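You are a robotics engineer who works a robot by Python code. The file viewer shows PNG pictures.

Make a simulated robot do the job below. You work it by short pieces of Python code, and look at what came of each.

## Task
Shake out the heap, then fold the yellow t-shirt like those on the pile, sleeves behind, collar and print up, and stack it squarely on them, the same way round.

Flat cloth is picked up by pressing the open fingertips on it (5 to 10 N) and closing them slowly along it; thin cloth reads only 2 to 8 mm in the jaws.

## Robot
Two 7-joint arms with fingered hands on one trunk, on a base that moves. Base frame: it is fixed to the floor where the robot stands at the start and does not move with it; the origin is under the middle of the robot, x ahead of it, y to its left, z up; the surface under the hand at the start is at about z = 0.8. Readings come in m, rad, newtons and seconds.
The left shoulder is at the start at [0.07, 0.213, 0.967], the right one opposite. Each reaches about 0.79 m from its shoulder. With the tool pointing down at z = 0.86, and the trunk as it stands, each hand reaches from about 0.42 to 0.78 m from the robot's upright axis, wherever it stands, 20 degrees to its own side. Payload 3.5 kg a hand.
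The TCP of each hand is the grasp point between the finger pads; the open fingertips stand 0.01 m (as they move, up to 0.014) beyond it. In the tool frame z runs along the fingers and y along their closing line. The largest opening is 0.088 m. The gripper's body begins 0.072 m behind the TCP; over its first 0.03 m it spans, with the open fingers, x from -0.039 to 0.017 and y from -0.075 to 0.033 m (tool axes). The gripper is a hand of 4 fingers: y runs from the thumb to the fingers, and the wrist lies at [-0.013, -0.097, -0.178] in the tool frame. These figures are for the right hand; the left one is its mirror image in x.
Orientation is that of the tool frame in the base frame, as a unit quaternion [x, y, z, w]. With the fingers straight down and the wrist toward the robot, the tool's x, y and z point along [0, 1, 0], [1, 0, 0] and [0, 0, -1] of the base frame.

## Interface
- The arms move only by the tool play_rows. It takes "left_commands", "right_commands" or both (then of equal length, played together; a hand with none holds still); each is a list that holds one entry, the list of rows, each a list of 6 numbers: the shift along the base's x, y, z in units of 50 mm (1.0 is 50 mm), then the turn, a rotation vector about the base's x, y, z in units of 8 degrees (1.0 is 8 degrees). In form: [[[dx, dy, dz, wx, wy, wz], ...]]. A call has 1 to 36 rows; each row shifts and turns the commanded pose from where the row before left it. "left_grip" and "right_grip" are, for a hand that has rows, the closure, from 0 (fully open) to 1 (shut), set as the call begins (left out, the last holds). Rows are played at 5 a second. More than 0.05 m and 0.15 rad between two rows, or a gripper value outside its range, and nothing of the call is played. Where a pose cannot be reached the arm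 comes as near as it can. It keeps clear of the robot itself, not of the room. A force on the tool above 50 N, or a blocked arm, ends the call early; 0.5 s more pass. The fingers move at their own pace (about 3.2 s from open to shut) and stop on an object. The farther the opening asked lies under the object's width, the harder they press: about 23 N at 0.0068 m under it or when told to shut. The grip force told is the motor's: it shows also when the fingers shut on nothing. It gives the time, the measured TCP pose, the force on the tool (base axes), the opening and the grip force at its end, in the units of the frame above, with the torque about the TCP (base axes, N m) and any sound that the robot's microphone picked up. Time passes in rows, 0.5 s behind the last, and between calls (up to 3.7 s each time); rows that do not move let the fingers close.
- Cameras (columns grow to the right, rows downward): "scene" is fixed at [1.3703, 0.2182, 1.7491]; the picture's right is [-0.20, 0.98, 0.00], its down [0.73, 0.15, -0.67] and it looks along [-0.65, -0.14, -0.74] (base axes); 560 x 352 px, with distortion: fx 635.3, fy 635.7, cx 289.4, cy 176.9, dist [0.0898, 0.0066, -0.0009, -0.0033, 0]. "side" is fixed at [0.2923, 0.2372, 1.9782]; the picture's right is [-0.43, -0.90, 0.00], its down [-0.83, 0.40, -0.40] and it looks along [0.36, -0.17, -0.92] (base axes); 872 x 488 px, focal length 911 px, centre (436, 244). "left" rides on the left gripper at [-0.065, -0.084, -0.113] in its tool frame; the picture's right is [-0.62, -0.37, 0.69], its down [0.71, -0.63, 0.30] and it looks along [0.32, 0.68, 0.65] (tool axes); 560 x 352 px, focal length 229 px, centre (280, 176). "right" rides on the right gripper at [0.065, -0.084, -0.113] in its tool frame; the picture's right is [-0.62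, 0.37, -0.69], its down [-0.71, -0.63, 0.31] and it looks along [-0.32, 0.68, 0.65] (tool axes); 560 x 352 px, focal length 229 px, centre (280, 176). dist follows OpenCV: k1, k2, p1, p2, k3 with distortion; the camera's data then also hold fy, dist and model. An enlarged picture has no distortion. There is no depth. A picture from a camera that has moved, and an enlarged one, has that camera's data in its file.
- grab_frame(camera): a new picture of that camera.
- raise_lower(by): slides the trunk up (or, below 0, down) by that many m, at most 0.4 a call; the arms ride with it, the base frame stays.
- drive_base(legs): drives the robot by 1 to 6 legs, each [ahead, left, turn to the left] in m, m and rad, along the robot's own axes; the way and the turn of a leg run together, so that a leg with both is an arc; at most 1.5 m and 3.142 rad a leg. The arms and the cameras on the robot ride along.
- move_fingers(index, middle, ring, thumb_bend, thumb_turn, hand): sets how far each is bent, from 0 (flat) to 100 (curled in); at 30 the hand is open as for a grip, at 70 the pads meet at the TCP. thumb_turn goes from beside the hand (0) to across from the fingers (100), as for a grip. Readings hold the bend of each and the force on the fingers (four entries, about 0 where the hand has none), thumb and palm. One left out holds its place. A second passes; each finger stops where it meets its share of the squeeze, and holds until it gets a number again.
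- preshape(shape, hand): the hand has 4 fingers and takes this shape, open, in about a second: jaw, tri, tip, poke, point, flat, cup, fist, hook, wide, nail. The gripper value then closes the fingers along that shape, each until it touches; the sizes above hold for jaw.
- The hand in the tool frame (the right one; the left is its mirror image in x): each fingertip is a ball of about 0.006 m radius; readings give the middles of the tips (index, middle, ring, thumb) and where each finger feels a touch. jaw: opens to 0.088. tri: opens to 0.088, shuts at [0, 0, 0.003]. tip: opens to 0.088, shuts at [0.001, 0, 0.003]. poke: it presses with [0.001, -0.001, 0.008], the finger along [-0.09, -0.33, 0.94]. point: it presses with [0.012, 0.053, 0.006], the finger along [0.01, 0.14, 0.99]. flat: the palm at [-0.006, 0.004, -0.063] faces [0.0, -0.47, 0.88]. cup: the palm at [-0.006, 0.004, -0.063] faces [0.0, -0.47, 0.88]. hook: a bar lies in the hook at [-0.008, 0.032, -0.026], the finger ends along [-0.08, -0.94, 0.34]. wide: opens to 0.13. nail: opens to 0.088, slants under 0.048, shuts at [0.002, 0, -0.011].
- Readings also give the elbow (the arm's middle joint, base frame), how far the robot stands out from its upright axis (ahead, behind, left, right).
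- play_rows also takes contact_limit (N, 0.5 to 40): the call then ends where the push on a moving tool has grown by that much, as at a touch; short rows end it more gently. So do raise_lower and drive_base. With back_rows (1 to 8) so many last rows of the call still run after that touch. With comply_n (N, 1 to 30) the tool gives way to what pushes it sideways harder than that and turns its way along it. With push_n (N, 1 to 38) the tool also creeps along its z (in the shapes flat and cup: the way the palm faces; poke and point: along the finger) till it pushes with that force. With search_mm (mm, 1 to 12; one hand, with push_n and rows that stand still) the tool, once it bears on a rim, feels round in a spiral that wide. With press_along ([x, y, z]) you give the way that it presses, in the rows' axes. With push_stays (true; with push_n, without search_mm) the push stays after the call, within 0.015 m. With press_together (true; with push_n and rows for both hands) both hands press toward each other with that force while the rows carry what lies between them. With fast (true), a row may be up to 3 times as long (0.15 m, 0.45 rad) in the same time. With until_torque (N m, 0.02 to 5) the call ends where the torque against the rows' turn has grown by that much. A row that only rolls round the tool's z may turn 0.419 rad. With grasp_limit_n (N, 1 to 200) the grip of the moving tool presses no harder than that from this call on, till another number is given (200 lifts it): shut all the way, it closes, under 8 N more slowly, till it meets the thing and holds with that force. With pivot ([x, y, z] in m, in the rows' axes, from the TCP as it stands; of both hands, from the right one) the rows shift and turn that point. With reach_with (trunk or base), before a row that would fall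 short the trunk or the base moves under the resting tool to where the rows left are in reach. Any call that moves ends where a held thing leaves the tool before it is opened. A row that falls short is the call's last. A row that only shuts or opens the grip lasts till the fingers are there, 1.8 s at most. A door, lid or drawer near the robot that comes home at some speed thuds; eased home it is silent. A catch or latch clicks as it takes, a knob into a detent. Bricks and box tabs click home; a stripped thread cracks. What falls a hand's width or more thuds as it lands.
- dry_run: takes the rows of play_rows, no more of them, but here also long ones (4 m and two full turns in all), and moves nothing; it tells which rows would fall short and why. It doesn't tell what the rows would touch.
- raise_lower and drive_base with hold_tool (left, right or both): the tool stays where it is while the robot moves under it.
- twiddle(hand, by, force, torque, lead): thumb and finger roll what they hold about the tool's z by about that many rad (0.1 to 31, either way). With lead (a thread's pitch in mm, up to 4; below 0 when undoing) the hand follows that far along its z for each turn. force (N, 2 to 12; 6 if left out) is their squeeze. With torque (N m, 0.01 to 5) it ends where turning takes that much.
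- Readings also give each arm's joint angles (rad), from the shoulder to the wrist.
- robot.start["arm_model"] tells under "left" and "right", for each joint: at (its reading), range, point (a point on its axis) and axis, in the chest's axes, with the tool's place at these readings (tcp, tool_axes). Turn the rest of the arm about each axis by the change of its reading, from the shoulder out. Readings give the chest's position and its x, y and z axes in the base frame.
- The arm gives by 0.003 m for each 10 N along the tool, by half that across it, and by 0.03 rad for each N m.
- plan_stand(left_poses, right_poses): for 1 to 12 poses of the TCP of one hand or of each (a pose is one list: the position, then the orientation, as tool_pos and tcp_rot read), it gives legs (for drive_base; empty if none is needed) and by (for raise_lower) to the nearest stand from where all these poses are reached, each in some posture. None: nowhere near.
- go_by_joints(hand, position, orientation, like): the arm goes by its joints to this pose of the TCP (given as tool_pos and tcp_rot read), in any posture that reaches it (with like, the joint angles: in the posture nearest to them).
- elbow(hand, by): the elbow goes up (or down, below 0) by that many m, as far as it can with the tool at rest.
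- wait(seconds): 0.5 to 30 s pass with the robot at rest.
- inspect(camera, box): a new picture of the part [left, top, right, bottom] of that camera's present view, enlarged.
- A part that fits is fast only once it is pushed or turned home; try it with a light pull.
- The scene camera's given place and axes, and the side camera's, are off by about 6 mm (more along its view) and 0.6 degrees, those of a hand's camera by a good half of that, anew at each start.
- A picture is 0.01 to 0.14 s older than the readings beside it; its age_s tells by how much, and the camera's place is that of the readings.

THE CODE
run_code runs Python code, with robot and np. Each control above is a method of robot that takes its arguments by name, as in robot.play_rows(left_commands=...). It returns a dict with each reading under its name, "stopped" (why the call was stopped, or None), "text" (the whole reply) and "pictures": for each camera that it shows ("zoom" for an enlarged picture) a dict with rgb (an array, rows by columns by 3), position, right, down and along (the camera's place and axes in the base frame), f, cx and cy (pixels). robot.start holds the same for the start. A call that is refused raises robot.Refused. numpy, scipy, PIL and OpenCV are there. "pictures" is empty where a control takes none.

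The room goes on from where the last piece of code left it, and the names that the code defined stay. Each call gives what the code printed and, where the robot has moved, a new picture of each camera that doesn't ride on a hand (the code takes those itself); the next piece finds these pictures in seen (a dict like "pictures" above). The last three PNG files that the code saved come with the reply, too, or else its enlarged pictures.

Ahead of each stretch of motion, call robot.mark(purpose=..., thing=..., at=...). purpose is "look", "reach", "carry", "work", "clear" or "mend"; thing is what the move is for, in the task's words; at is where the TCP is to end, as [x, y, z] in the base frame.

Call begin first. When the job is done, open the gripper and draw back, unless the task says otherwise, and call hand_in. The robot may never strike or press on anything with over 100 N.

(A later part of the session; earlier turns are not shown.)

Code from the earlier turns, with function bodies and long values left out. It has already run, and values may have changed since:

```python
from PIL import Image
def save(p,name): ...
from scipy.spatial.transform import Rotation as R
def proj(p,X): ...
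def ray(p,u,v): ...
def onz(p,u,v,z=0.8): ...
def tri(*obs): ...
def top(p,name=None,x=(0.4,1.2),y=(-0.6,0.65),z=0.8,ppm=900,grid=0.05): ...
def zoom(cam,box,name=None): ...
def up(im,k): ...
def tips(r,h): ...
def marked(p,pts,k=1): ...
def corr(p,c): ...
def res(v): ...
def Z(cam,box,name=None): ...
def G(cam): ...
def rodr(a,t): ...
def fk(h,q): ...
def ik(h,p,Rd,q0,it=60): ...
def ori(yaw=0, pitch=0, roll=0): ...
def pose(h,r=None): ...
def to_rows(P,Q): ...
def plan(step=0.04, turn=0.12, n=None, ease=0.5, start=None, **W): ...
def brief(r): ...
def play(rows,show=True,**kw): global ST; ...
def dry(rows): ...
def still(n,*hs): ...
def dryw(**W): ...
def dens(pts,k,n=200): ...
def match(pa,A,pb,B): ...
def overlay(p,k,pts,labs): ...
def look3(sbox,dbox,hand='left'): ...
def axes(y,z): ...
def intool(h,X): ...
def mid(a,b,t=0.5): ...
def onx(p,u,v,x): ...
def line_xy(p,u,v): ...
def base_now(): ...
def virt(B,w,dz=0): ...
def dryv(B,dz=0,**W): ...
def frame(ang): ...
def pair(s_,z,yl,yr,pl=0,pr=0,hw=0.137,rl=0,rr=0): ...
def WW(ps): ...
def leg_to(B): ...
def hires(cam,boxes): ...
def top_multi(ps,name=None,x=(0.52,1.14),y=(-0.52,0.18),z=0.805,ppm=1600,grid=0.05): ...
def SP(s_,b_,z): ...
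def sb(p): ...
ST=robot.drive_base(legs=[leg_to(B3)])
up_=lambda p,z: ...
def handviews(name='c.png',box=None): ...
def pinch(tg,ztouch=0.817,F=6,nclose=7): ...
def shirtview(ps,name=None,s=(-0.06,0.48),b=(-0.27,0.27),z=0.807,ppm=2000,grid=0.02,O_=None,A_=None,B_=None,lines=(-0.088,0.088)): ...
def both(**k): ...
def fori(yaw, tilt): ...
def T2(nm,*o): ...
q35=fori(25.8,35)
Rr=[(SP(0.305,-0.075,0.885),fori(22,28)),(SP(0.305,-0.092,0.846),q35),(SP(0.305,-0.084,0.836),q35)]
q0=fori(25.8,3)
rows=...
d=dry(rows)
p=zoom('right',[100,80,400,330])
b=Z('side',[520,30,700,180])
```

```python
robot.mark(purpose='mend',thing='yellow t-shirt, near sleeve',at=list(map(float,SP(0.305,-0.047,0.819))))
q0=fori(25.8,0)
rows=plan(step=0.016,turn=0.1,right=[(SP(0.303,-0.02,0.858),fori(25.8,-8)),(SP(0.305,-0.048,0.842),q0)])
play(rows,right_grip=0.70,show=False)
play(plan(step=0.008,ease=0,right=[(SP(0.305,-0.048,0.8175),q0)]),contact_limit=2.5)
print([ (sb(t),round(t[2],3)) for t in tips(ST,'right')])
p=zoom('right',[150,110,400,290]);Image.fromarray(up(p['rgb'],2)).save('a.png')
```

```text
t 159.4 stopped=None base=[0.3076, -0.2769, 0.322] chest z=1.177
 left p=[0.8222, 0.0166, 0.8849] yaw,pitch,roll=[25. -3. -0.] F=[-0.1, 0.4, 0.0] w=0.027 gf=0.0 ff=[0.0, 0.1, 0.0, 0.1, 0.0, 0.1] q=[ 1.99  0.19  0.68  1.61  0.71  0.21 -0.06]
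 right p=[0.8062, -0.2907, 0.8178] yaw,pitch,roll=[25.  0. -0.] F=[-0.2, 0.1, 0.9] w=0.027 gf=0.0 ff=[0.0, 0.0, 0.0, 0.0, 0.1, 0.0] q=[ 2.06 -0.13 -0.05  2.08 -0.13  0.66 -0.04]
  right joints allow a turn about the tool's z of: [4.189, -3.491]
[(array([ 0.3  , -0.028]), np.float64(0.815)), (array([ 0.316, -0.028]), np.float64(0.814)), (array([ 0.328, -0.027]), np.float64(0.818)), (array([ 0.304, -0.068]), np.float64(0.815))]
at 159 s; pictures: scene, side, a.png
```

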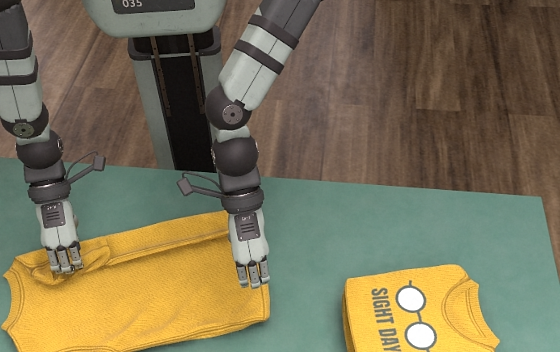

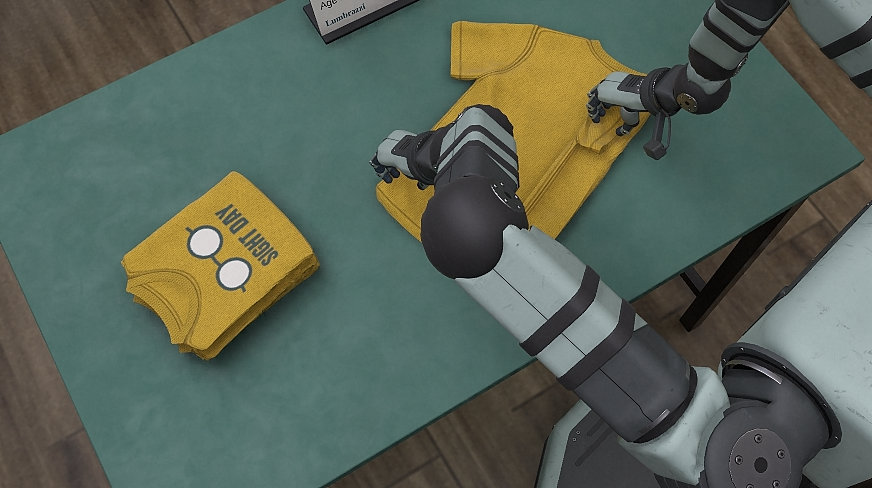

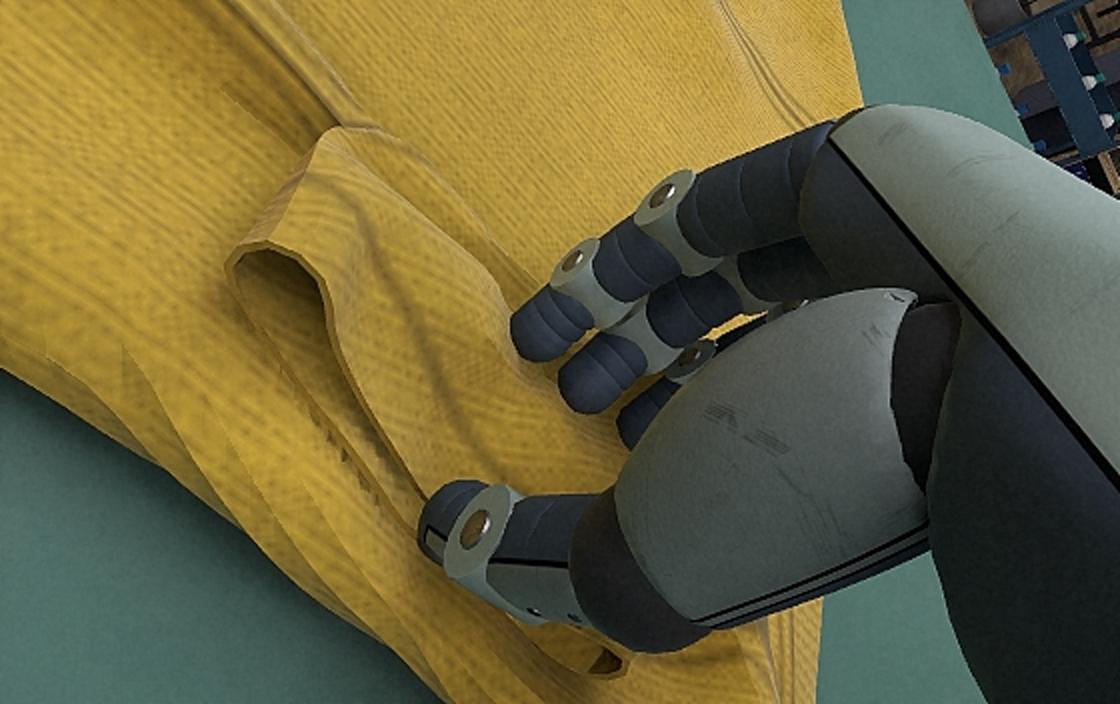

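```python
play(still(7,'right'),right_grip=1.0,push_n=2.5);print(ST['right_fingertips'])
play(plan(step=0.012,right=[(SP(0.304,-0.025,0.846),fori(25.8,-6))]))
p=zoom('right',[100,80,400,330]);Image.fromarray(up(p['rgb'],2)).save('a.png')
b=Z('side',[520,30,700,180]);Image.fromarray(marked(b,tips(ST,'right'),1.5)).save('b.png')
```

```text
t 162.7 stopped=None base=[0.3076, -0.2769, 0.322] chest z=1.177
 left p=[0.822, 0.0166, 0.8849] yaw,pitch,roll=[25. -3. -0.] F=[0.1, 0.2, 0.2] w=0.027 gf=0.1 ff=[0.0, 0.0, 0.0, 0.0, 0.0, 0.1] q=[ 1.99  0.19  0.68  1.61  0.71  0.21 -0.06]
 right p=[0.8058, -0.2906, 0.8161] yaw,pitch,roll=[25. -0. -0.] F=[-0.2, -0.1, 2.6] w=0.0 gf=23.0 ff=[0.0, 0.1, 0.0, 0.0, 0.1, 0.0] q=[ 2.06 -0.13 -0.05  2.07 -0.12  0.66 -0.04]
  right joints allow a turn about the tool's z of: [4.189, -3.665]
[[0.0054, 0.0023, 0.0038], [-0.0093, 0.0003, 0.0043], [-0.0241, -0.002, 0.0002], [0.0002, -0.0054, 0.0031]]
t 163.9 stopped=None base=[0.3077, -0.2769, 0.322] chest z=1.177
 left p=[0.8221, 0.0166, 0.8849] yaw,pitch,roll=[25. -3. -0.] F=[-0.1, 0.2, 0.2] w=0.027 gf=0.0 ff=[0.0, 0.0, 0.1, 0.0, 0.1, 0.0] q=[ 1.99  0.19  0.68  1.61  0.71  0.21 -0.06]
 right p=[0.826, -0.2799, 0.8465] yaw,pitch,roll=[26. -6.  0.] F=[0.0, 0.0, 0.2] w=0.0 gf=23.1 ff=[0.0, 0.0, 0.1, 0.1, 0.0, 0.0] q=[ 2.17 -0.14 -0.04  1.99 -0.13  0.37 -0.02]
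  right joints allow a turn about the tool's z of: [0.873, -3.84]
at 164 s; pictures: scene, side, a.png, b.png
```

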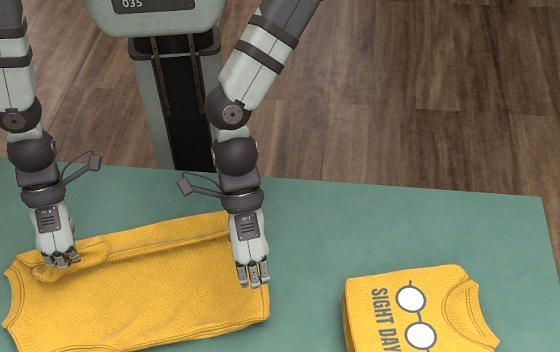

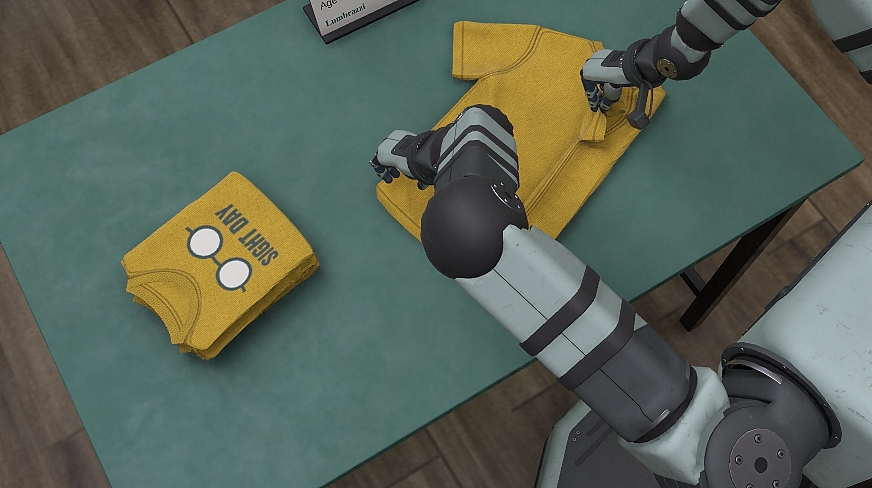

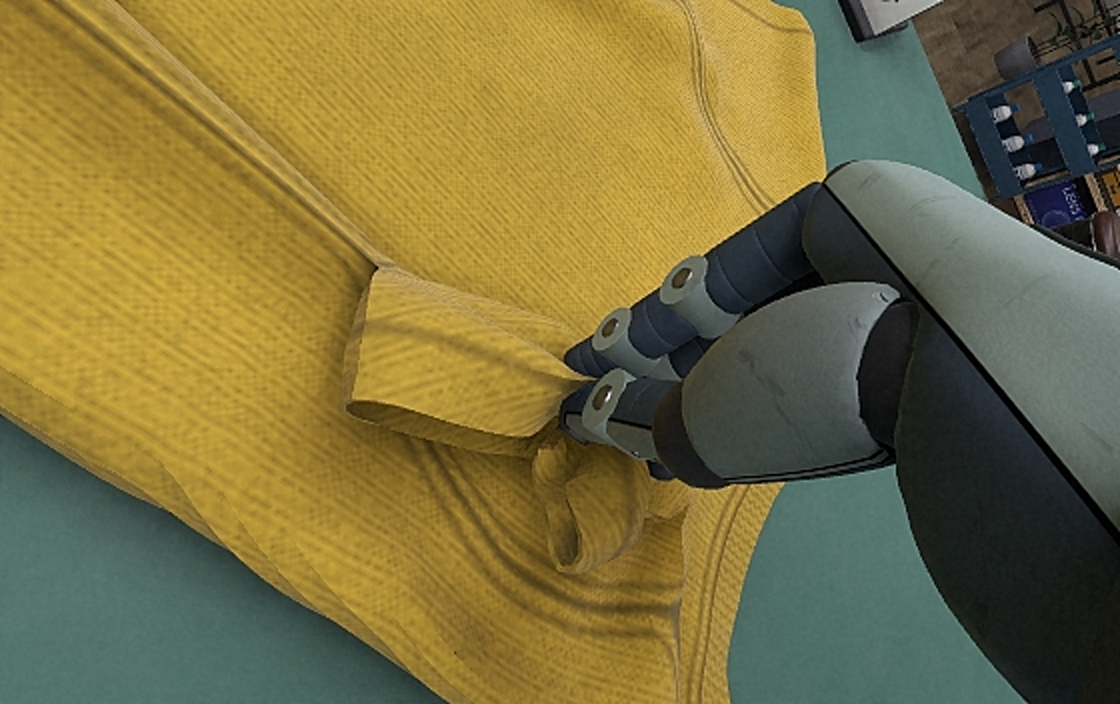

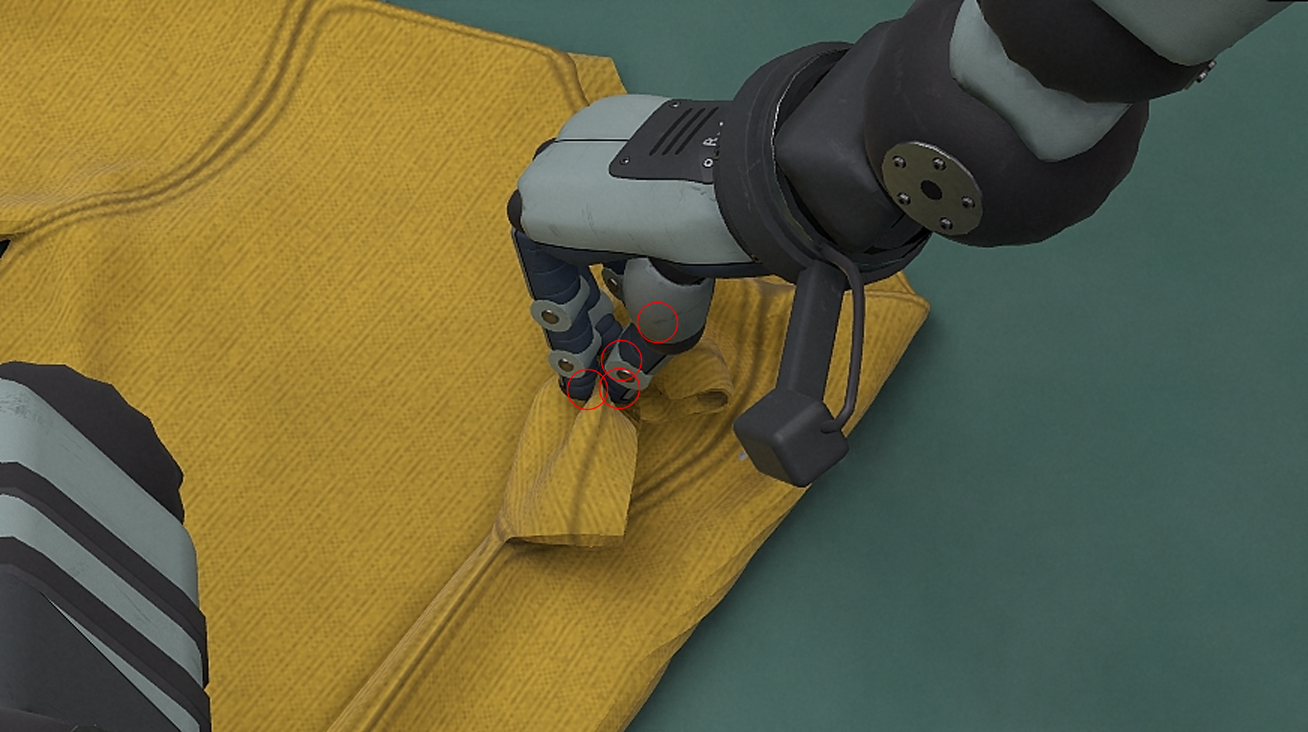

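```python
play(plan(step=0.013,turn=0.09,right=[(SP(0.302,0.005,0.848),fori(25.8,-22)),(SP(0.30,0.028,0.83),fori(25.8,-38))]))
p=zoom('right',[100,80,400,330]);Image.fromarray(up(p['rgb'],2)).save('a.png')
b=Z('side',[520,30,700,180]);Image.fromarray(marked(b,tips(ST,'right'),1.5)).save('b.png')
```

```text
t 166.0 stopped=None base=[0.3076, -0.2769, 0.322] chest z=1.177
 left p=[0.8221, 0.0165, 0.8849] yaw,pitch,roll=[25. -3. -0.] F=[-0.2, 0.1, 0.1] w=0.027 gf=0.1 ff=[0.0, 0.0, 0.1, 0.0, 0.0, 0.1] q=[ 1.99  0.19  0.68  1.61  0.71  0.21 -0.06]
 right p=[0.8721, -0.2532, 0.8294] yaw,pitch,roll=[ 26. -38.   0.] F=[0.0, 0.2, 0.1] w=0.0 gf=23.0 ff=[0.1, 0.0, 0.0, 0.0, 0.1, 0.0] q=[ 1.87 -0.12 -0.04  1.15 -0.11 -0.73  0.04]
  right joints allow a turn about the tool's z of: [0.873, -0.873]
at 166 s; pictures: scene, side, a.png, b.png
```

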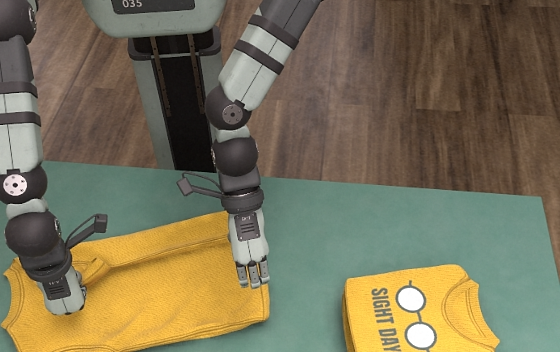

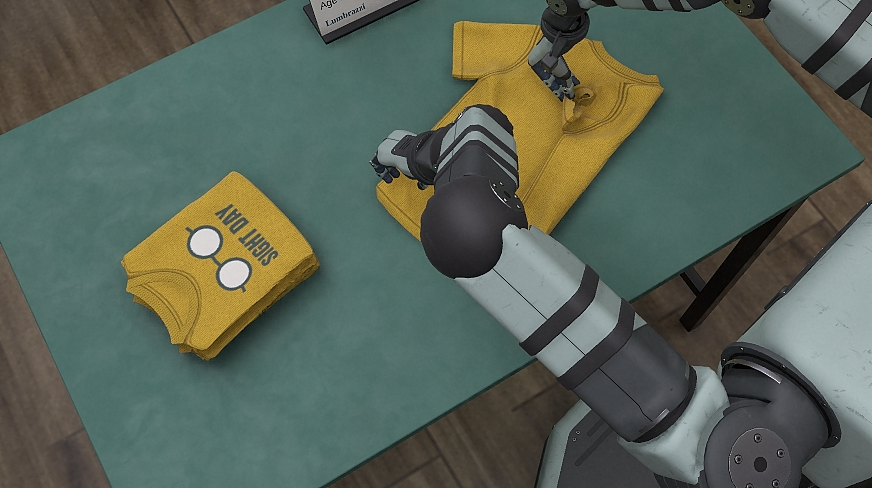

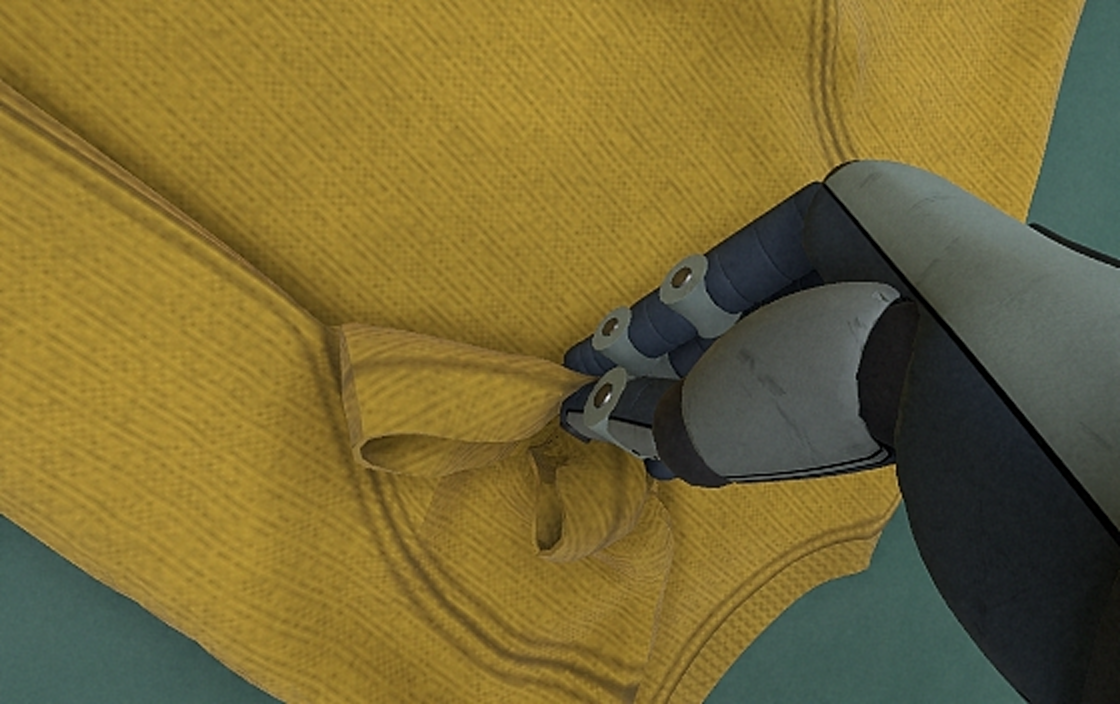

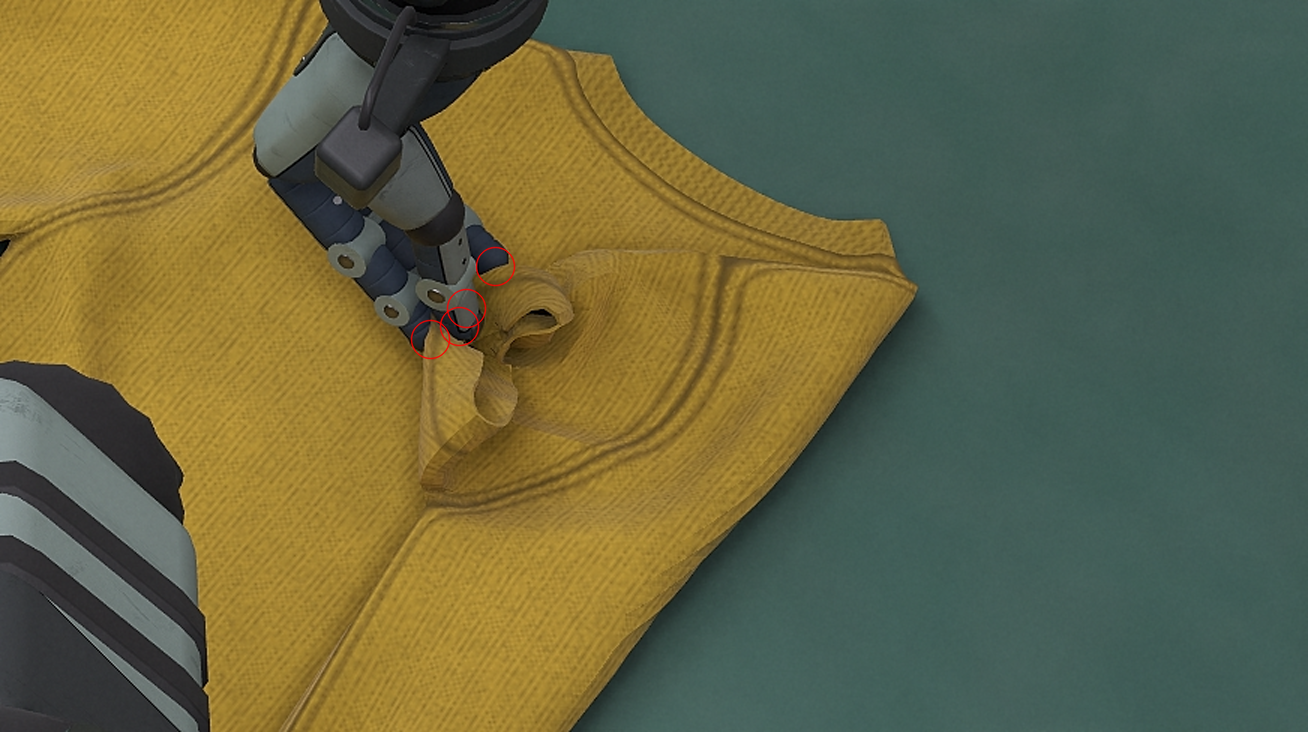

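```python
robot.mark(purpose='reach',thing='yellow t-shirt, far side and sleeve',at=list(map(float,SP(0.295,0.225,0.81))))
rows=plan(step=0.022,turn=0.09,right=[(SP(0.298,0.075,0.836),fori(25.8,-30)),(SP(0.295,0.15,0.872),fori(35,-12)),(SP(0.29,0.205,0.868),fori(40,-3))])
rows['right']=[[0.]*6]*4+rows['right']
d=dry(rows)
if 'every row' in d['text']:
    play(rows,right_grip=0.7)
    both();p=G('right');Image.fromarray(up(p['rgb'],2)).save('c.png')
```

```text
DRY 14 every row is in reach
right fingertips at the last pose, as now bent (base frame): [[1.025, -0.161, 0.864], [1.033, -0.174, 0.864], [1.041, -0.187, 0.868], [1.023, -0.171, 0.866]]
t 170.5 stopped=None base=[0.3077, -0.2769, 0.322] chest z=1.177
 left p=[0.8222, 0.0166, 0.8849] yaw,pitch,roll=[25. -3. -0.] F=[0.1, 0.6, 0.1] w=0.027 gf=0.0 ff=[0.1, 0.1, 0.0, 0.1, 0.1, 0.0] q=[ 1.99  0.19  0.68  1.61  0.71  0.21 -0.06]
 right p=[1.0272, -0.1675, 0.8682] yaw,pitch,roll=[40. -3.  0.] F=[-0.3, -0.1, 0.4] w=0.0262 gf=0.0 ff=[0.1, 0.0, 0.0, 0.0, 0.0, 0.0] q=[ 1.65 -0.06 -0.02  0.59 -0.23 -0.47 -0.14]
  right joints allow a turn about the tool's z of: [0.873, -0.175]
at 170 s; pictures: scene, side, a.png, b.png, c.png
```

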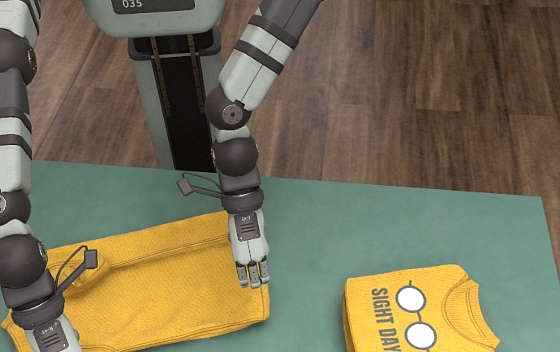

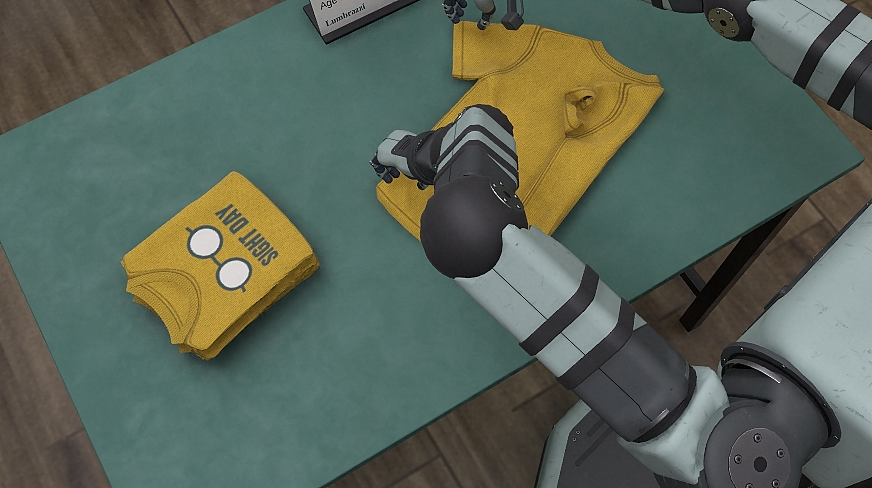

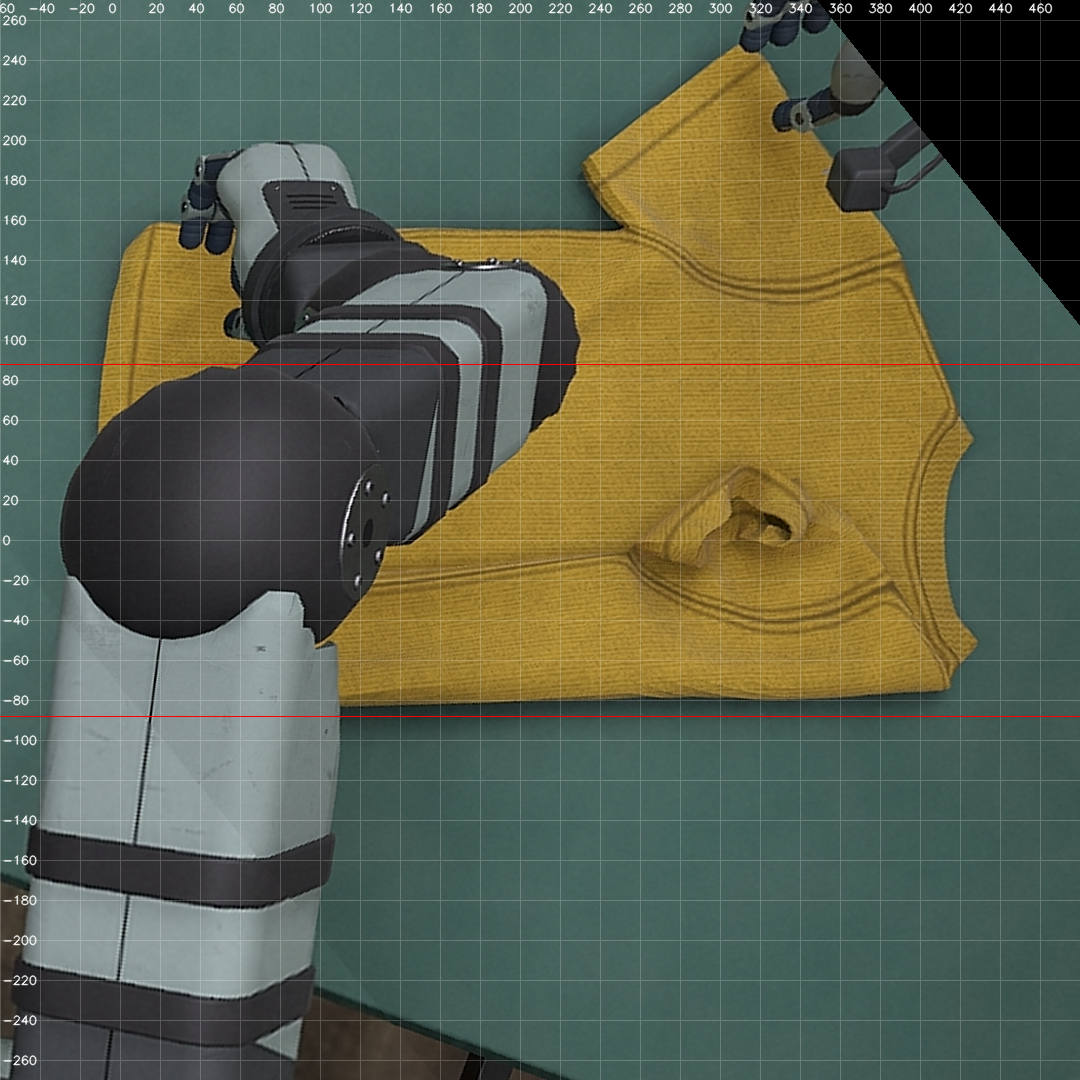

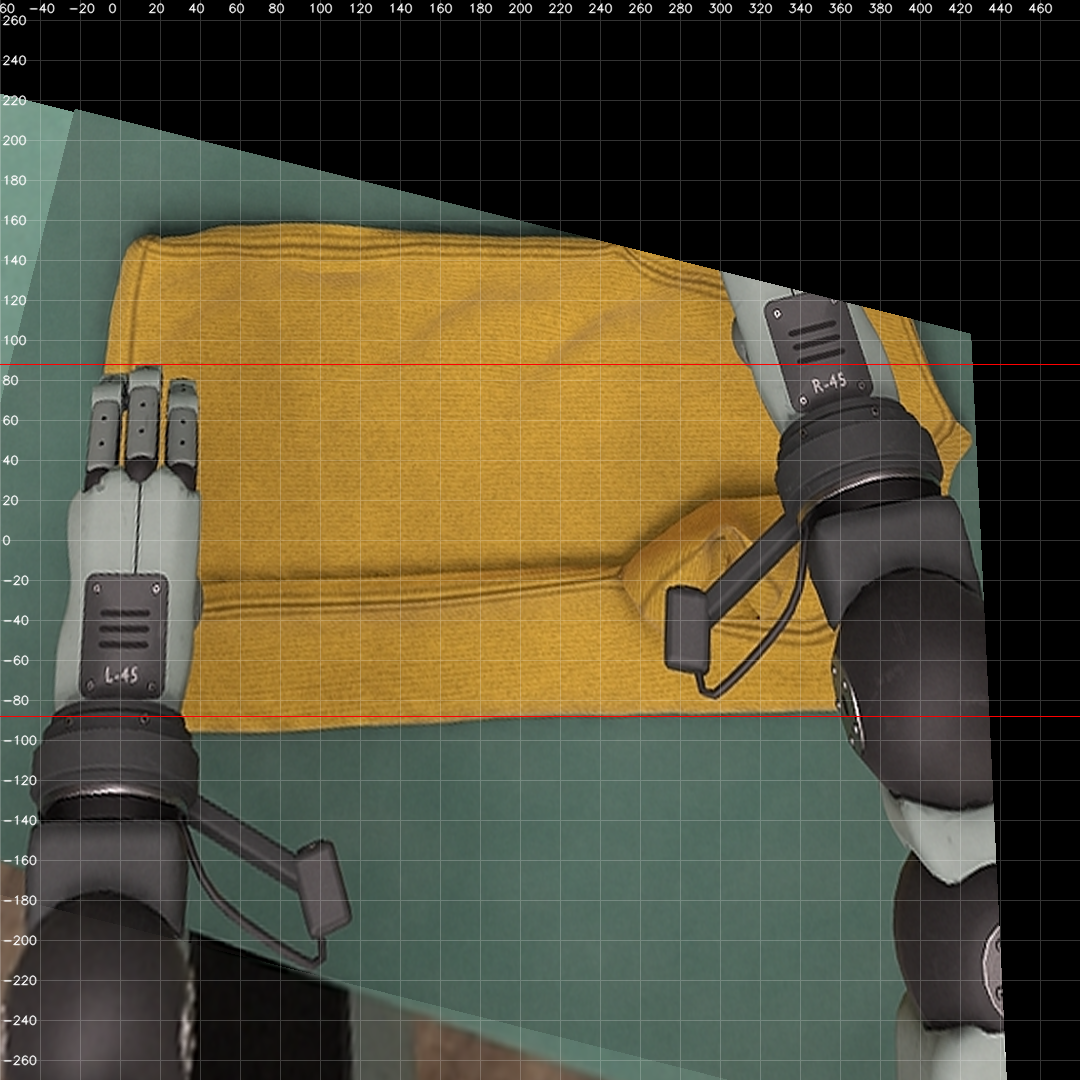

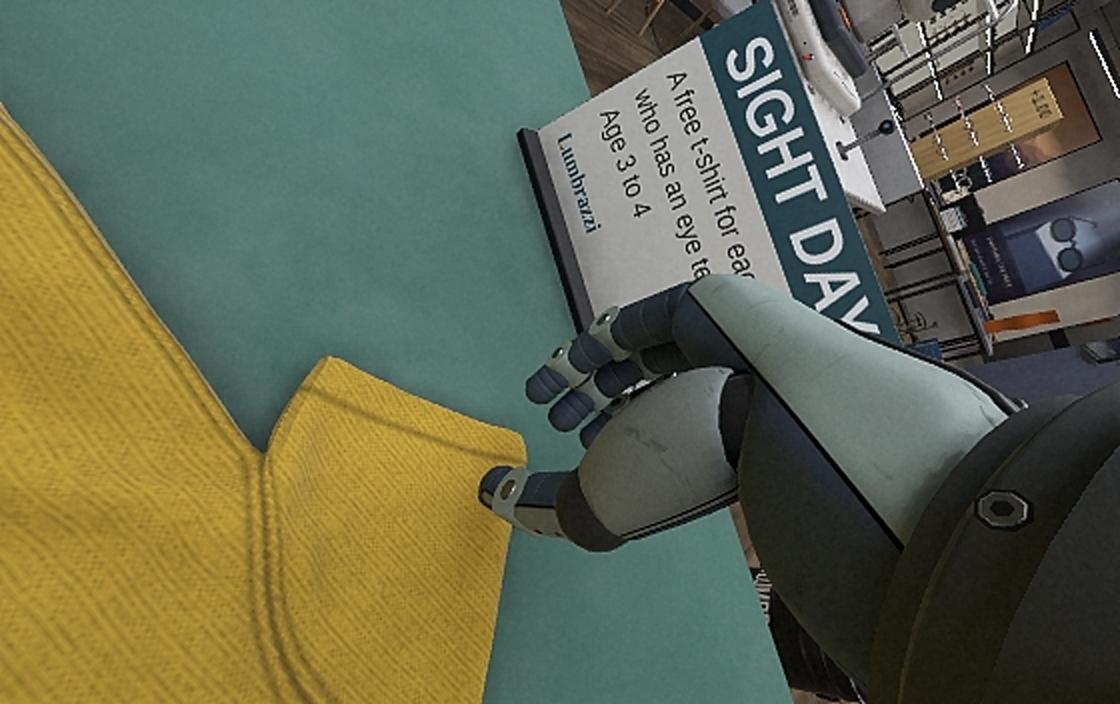

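```python
b=Z('side',[530,65,650,155]);Image.fromarray(up(b['rgb'],1.5)).save('a.png')
a=Z('scene',[40,235,140,305]);Image.fromarray(up(a['rgb'],2)).save('b.png')
pl=G('left');Image.fromarray(up(pl['rgb'],2)).save('c.png')
```

```text
at 170 s; pictures: a.png, b.png, c.png
```

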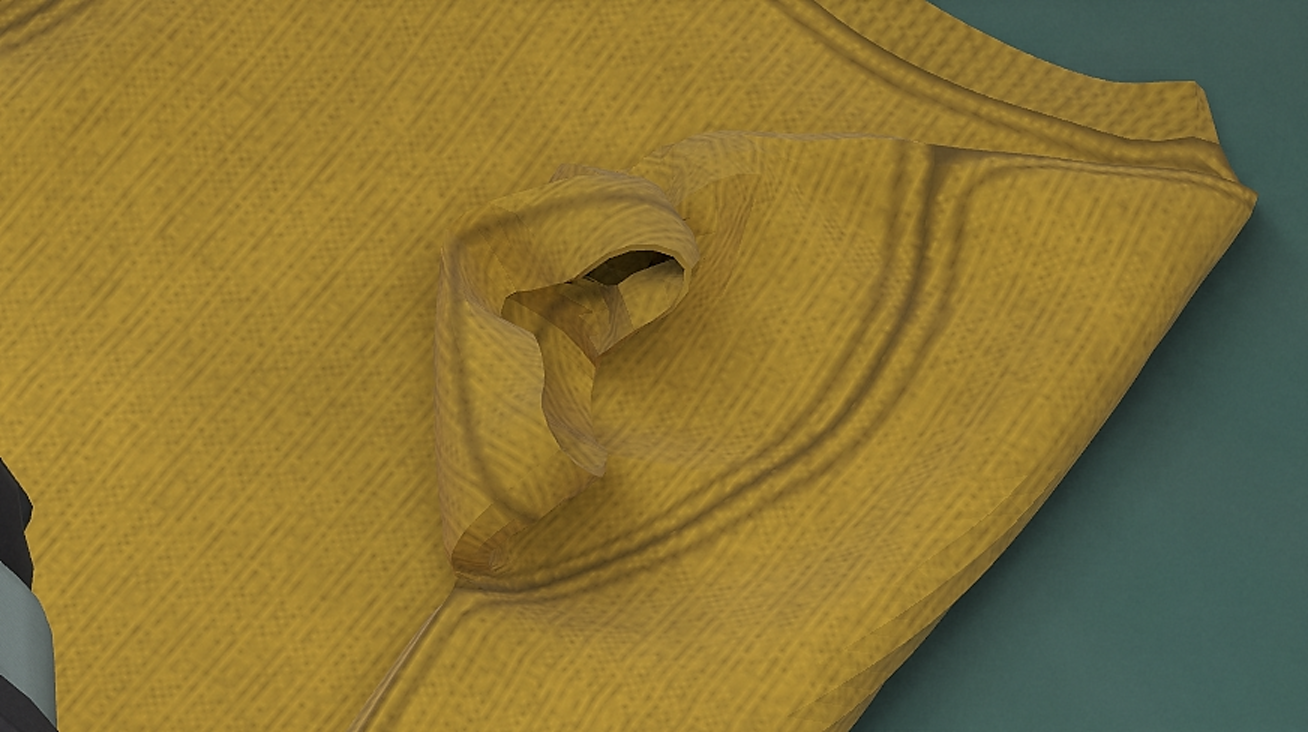

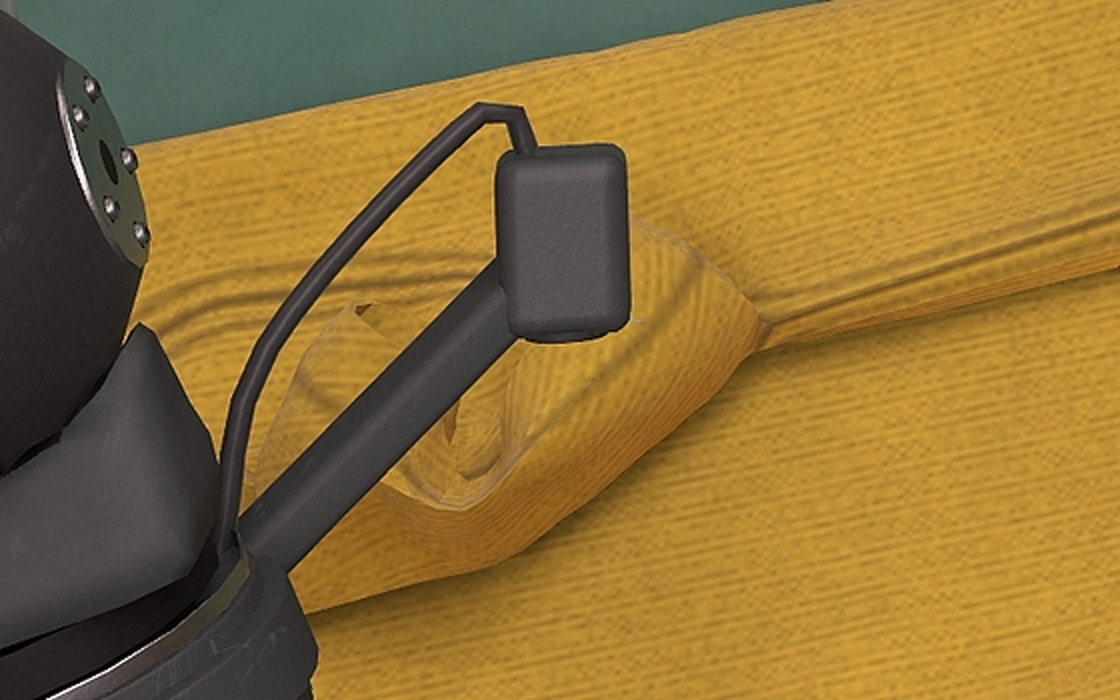

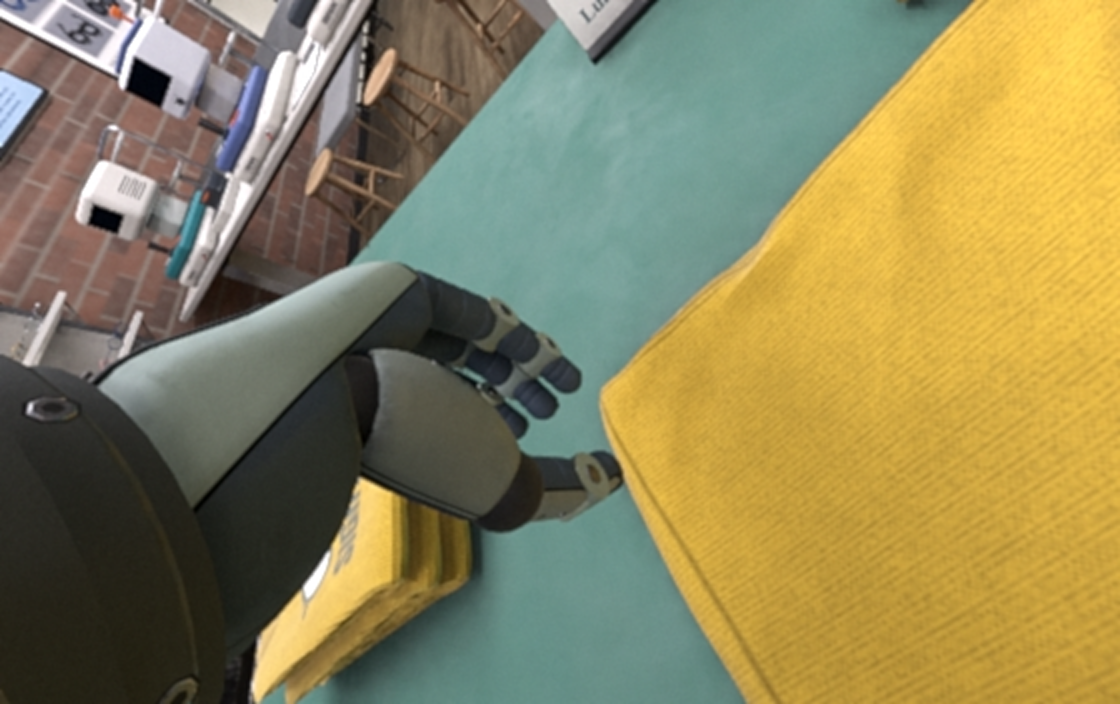

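```python
T2('top loop',(b,690/1.5,258/1.5),(a,355/2,305/2))
T2('crest',(b,448/1.5,245/1.5),(a,455/2,505/2))
T2('armpit',(b,455/1.5,585/1.5),(a,765/2,335/2))
for z in(0.835,0.845): print('low corner',z,sb(onz(b,603/1.5,476/1.5,z)))
print('base',sb(onz(a,500/2,565/2,0.812)),sb(onz(a,310/2,612/2,0.812)))
```

```text
top loop [ 0.843  -0.2792  0.8472] sb [ 0.311 -0.009] [array([-3.4,  2.5]), array([-3.2, -0.9])]
crest [ 0.8705 -0.2491  0.8355] sb [0.296 0.029] [array([ 4.3, -3.3]), array([4.1, 1.6])]
armpit [ 0.8163 -0.2224  0.816 ] sb [ 0.248 -0.009] [array([-0.7,  0.4]), array([-0.7, -0. ])]
low corner 0.835 [ 0.273 -0.021]
low corner 0.845 [ 0.267 -0.023]
base [0.295 0.025] [0.327 0.027]
at 170 s; pictures: none, as the robot has not moved
```

```python
robot.mark(purpose='mend',thing='yellow t-shirt, near sleeve cuff',at=list(map(float,SP(0.292,0.0,0.816))))
qq=R.from_euler('z',0)*ori(32,8)
rows=plan(step=0.022,turn=0.1,right=[(SP(0.295,0.04,0.885),ori(32,5)),(SP(0.295,-0.04,0.868),ori(32,12)),(SP(0.295,-0.042,0.83),ori(32,15)),(SP(0.292,-0.002,0.823),qq)])
d=dry(rows)
if 'every row' in d['text']:
    play(rows,right_grip=0.92,show=False)
    play(plan(step=0.005,ease=0,right=[(SP(0.292,-0.002,0.812),qq)]),contact_limit=2.5)
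    print(ST['right_bend'],[ (sb(t),round(t[2],3)) for t in tips(ST,'right')])
    p=zoom('right',[100,80,400,330]);Image.fromarray(up(p['rgb'],2)).save('a.png')
    b=Z('side',[520,30,700,180]);Image.fromarray(marked(b,tips(ST,'right'),1.5)).save('b.png')
```

```text
DRY 18 every row is in reach
right fingertips at the last pose, as now bent (base frame): [[0.855, -0.245, 0.823], [0.862, -0.256, 0.823], [0.87, -0.268, 0.826], [0.825, -0.269, 0.818]]
t 175.9 stopped=stopped in row 3 (right hand): the force on the tool changed by as much as was asked; the commanded pose now lies on the row's line, as far along as the tool got base=[0.3076, -0.2769, 0.322] chest z=1.177
 left p=[0.8222, 0.0165, 0.8848] yaw,pitch,roll=[25. -3. -0.] F=[-0.4, 0.2, 0.5] w=0.027 gf=0.1 ff=[0.1, 0.0, 0.0, 0.1, 0.0, 0.0] q=[ 1.99  0.19  0.68  1.61  0.71  0.21 -0.06]
 right p=[0.8417, -0.259, 0.8143] yaw,pitch,roll=[32.  8.  0.] F=[-0.5, -0.2, 1.4] w=0.0068 gf=0.0 ff=[0.0, 0.1, 0.0, 0.0, 0.0, 0.0] q=[ 1.99 -0.05 -0.02  1.94 -0.23  0.72 -0.26]
  right joints allow a turn about the tool's z of: [3.84, -3.491] | stopped in row 3 (right hand): the force on the tool changed by as much as was asked; the commanded pose now lies on the row's line, as far along as the tool got
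[67.0, 67.0, 67.0, 67.0, 100.0] [(array([0.286, 0.007]), np.float64(0.813)), (array([0.299, 0.01 ]), np.float64(0.813)), (array([0.314, 0.011]), np.float64(0.816)), (array([ 0.294, -0.01 ]), np.float64(0.809))]
at 176 s; pictures: scene, side, a.png, b.png
```

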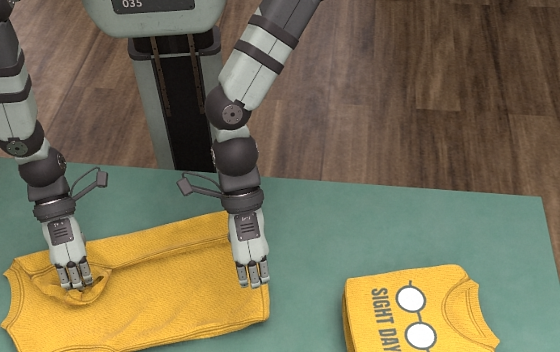

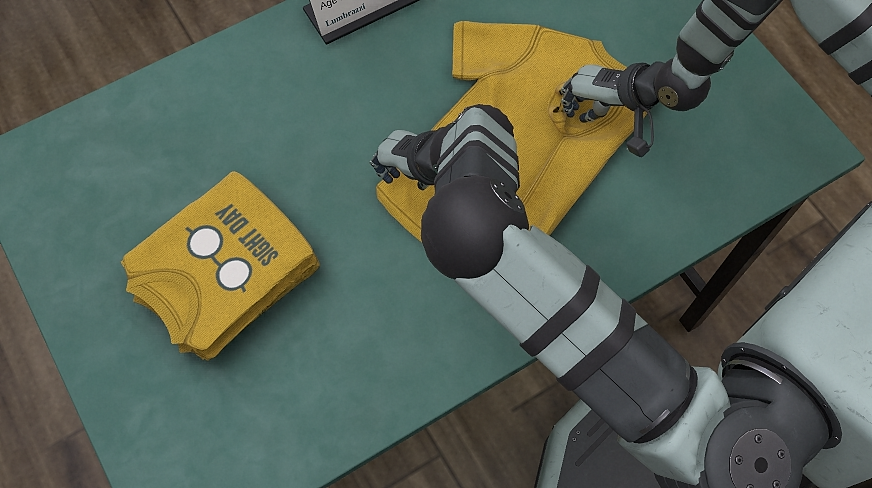

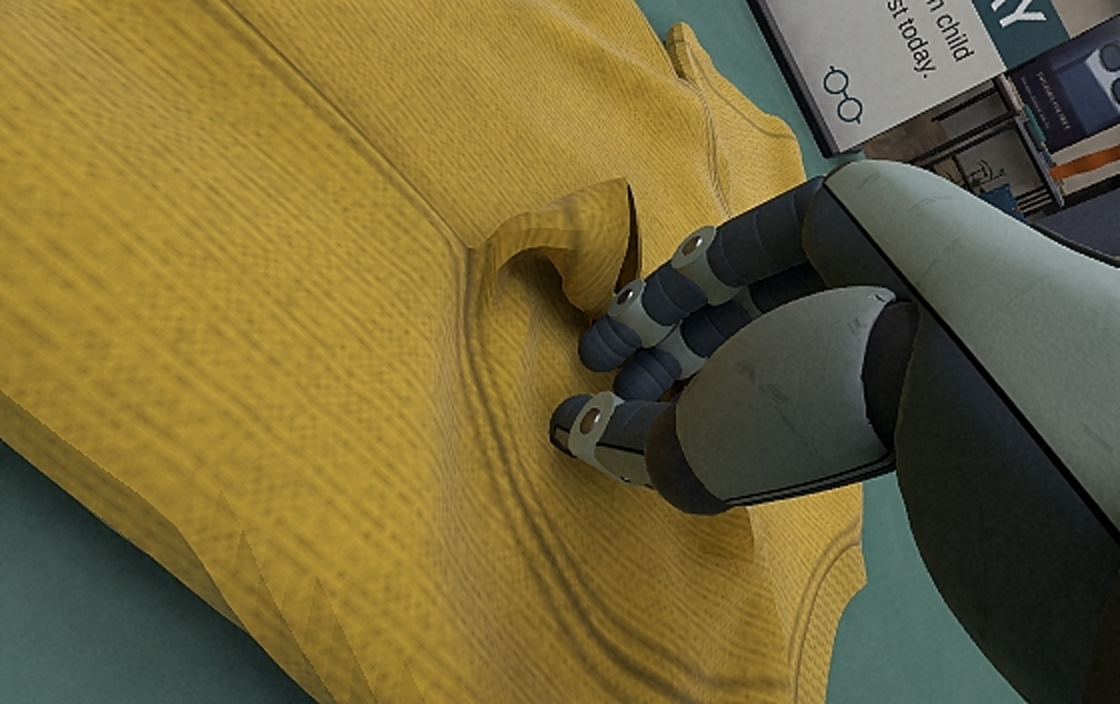

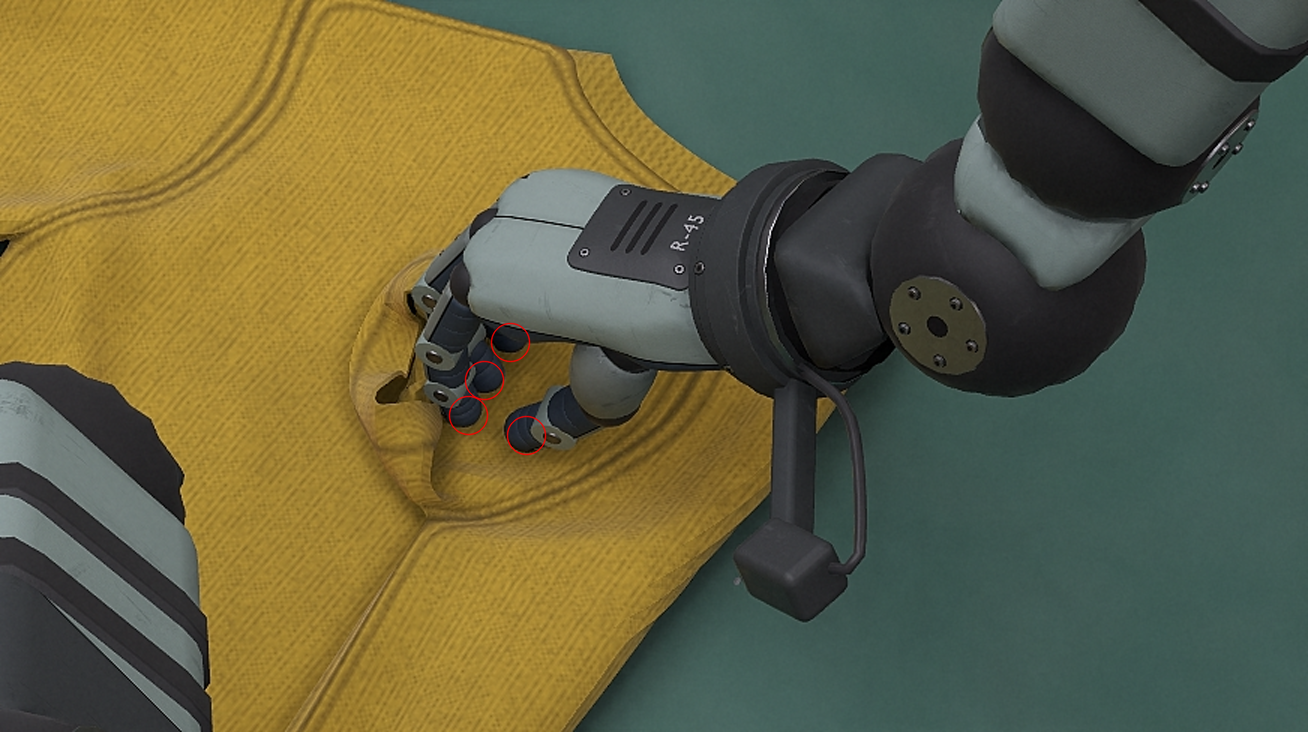

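```python
ST=robot.move_fingers(index=15,middle=15,ring=15,hand='right');brief(ST)
print(ST['right_bend'],[ (sb(t),round(t[2],3)) for t in tips(ST,'right')])
p=zoom('right',[100,80,400,330]);Image.fromarray(up(p['rgb'],2)).save('a.png')
b=Z('side',[500,20,680,170]);Image.fromarray(marked(b,tips(ST,'right'),1.5)).save('b.png')
```

```text
t 178.0 stopped=None base=[0.3076, -0.2769, 0.322] chest z=1.177
 left p=[0.8219, 0.0165, 0.8851] yaw,pitch,roll=[25. -3. -0.] F=[-0.2, 0.1, 0.2] w=0.027 gf=0.1 ff=[0.0, 0.1, 0.0, 0.0, 0.0, 0.1] q=[ 1.99  0.19  0.68  1.61  0.71  0.21 -0.06]
 right p=[0.8434, -0.2592, 0.8137] yaw,pitch,roll=[32.  8.  0.] F=[-0.6, -0.4, 2.4] w=0.0623 gf=0.0 ff=[0.0, 0.1, 0.1, 0.0, 0.0, 0.0] q=[ 1.98 -0.05 -0.03  1.93 -0.23  0.72 -0.26]
  
[15.0, 15.0, 15.0, 68.0, 100.0] [(array([0.278, 0.064]), np.float64(0.83)), (array([0.294, 0.069]), np.float64(0.825)), (array([0.311, 0.068]), np.float64(0.831)), (array([ 0.295, -0.009]), np.float64(0.81))]
at 178 s; pictures: scene, side, a.png, b.png
```

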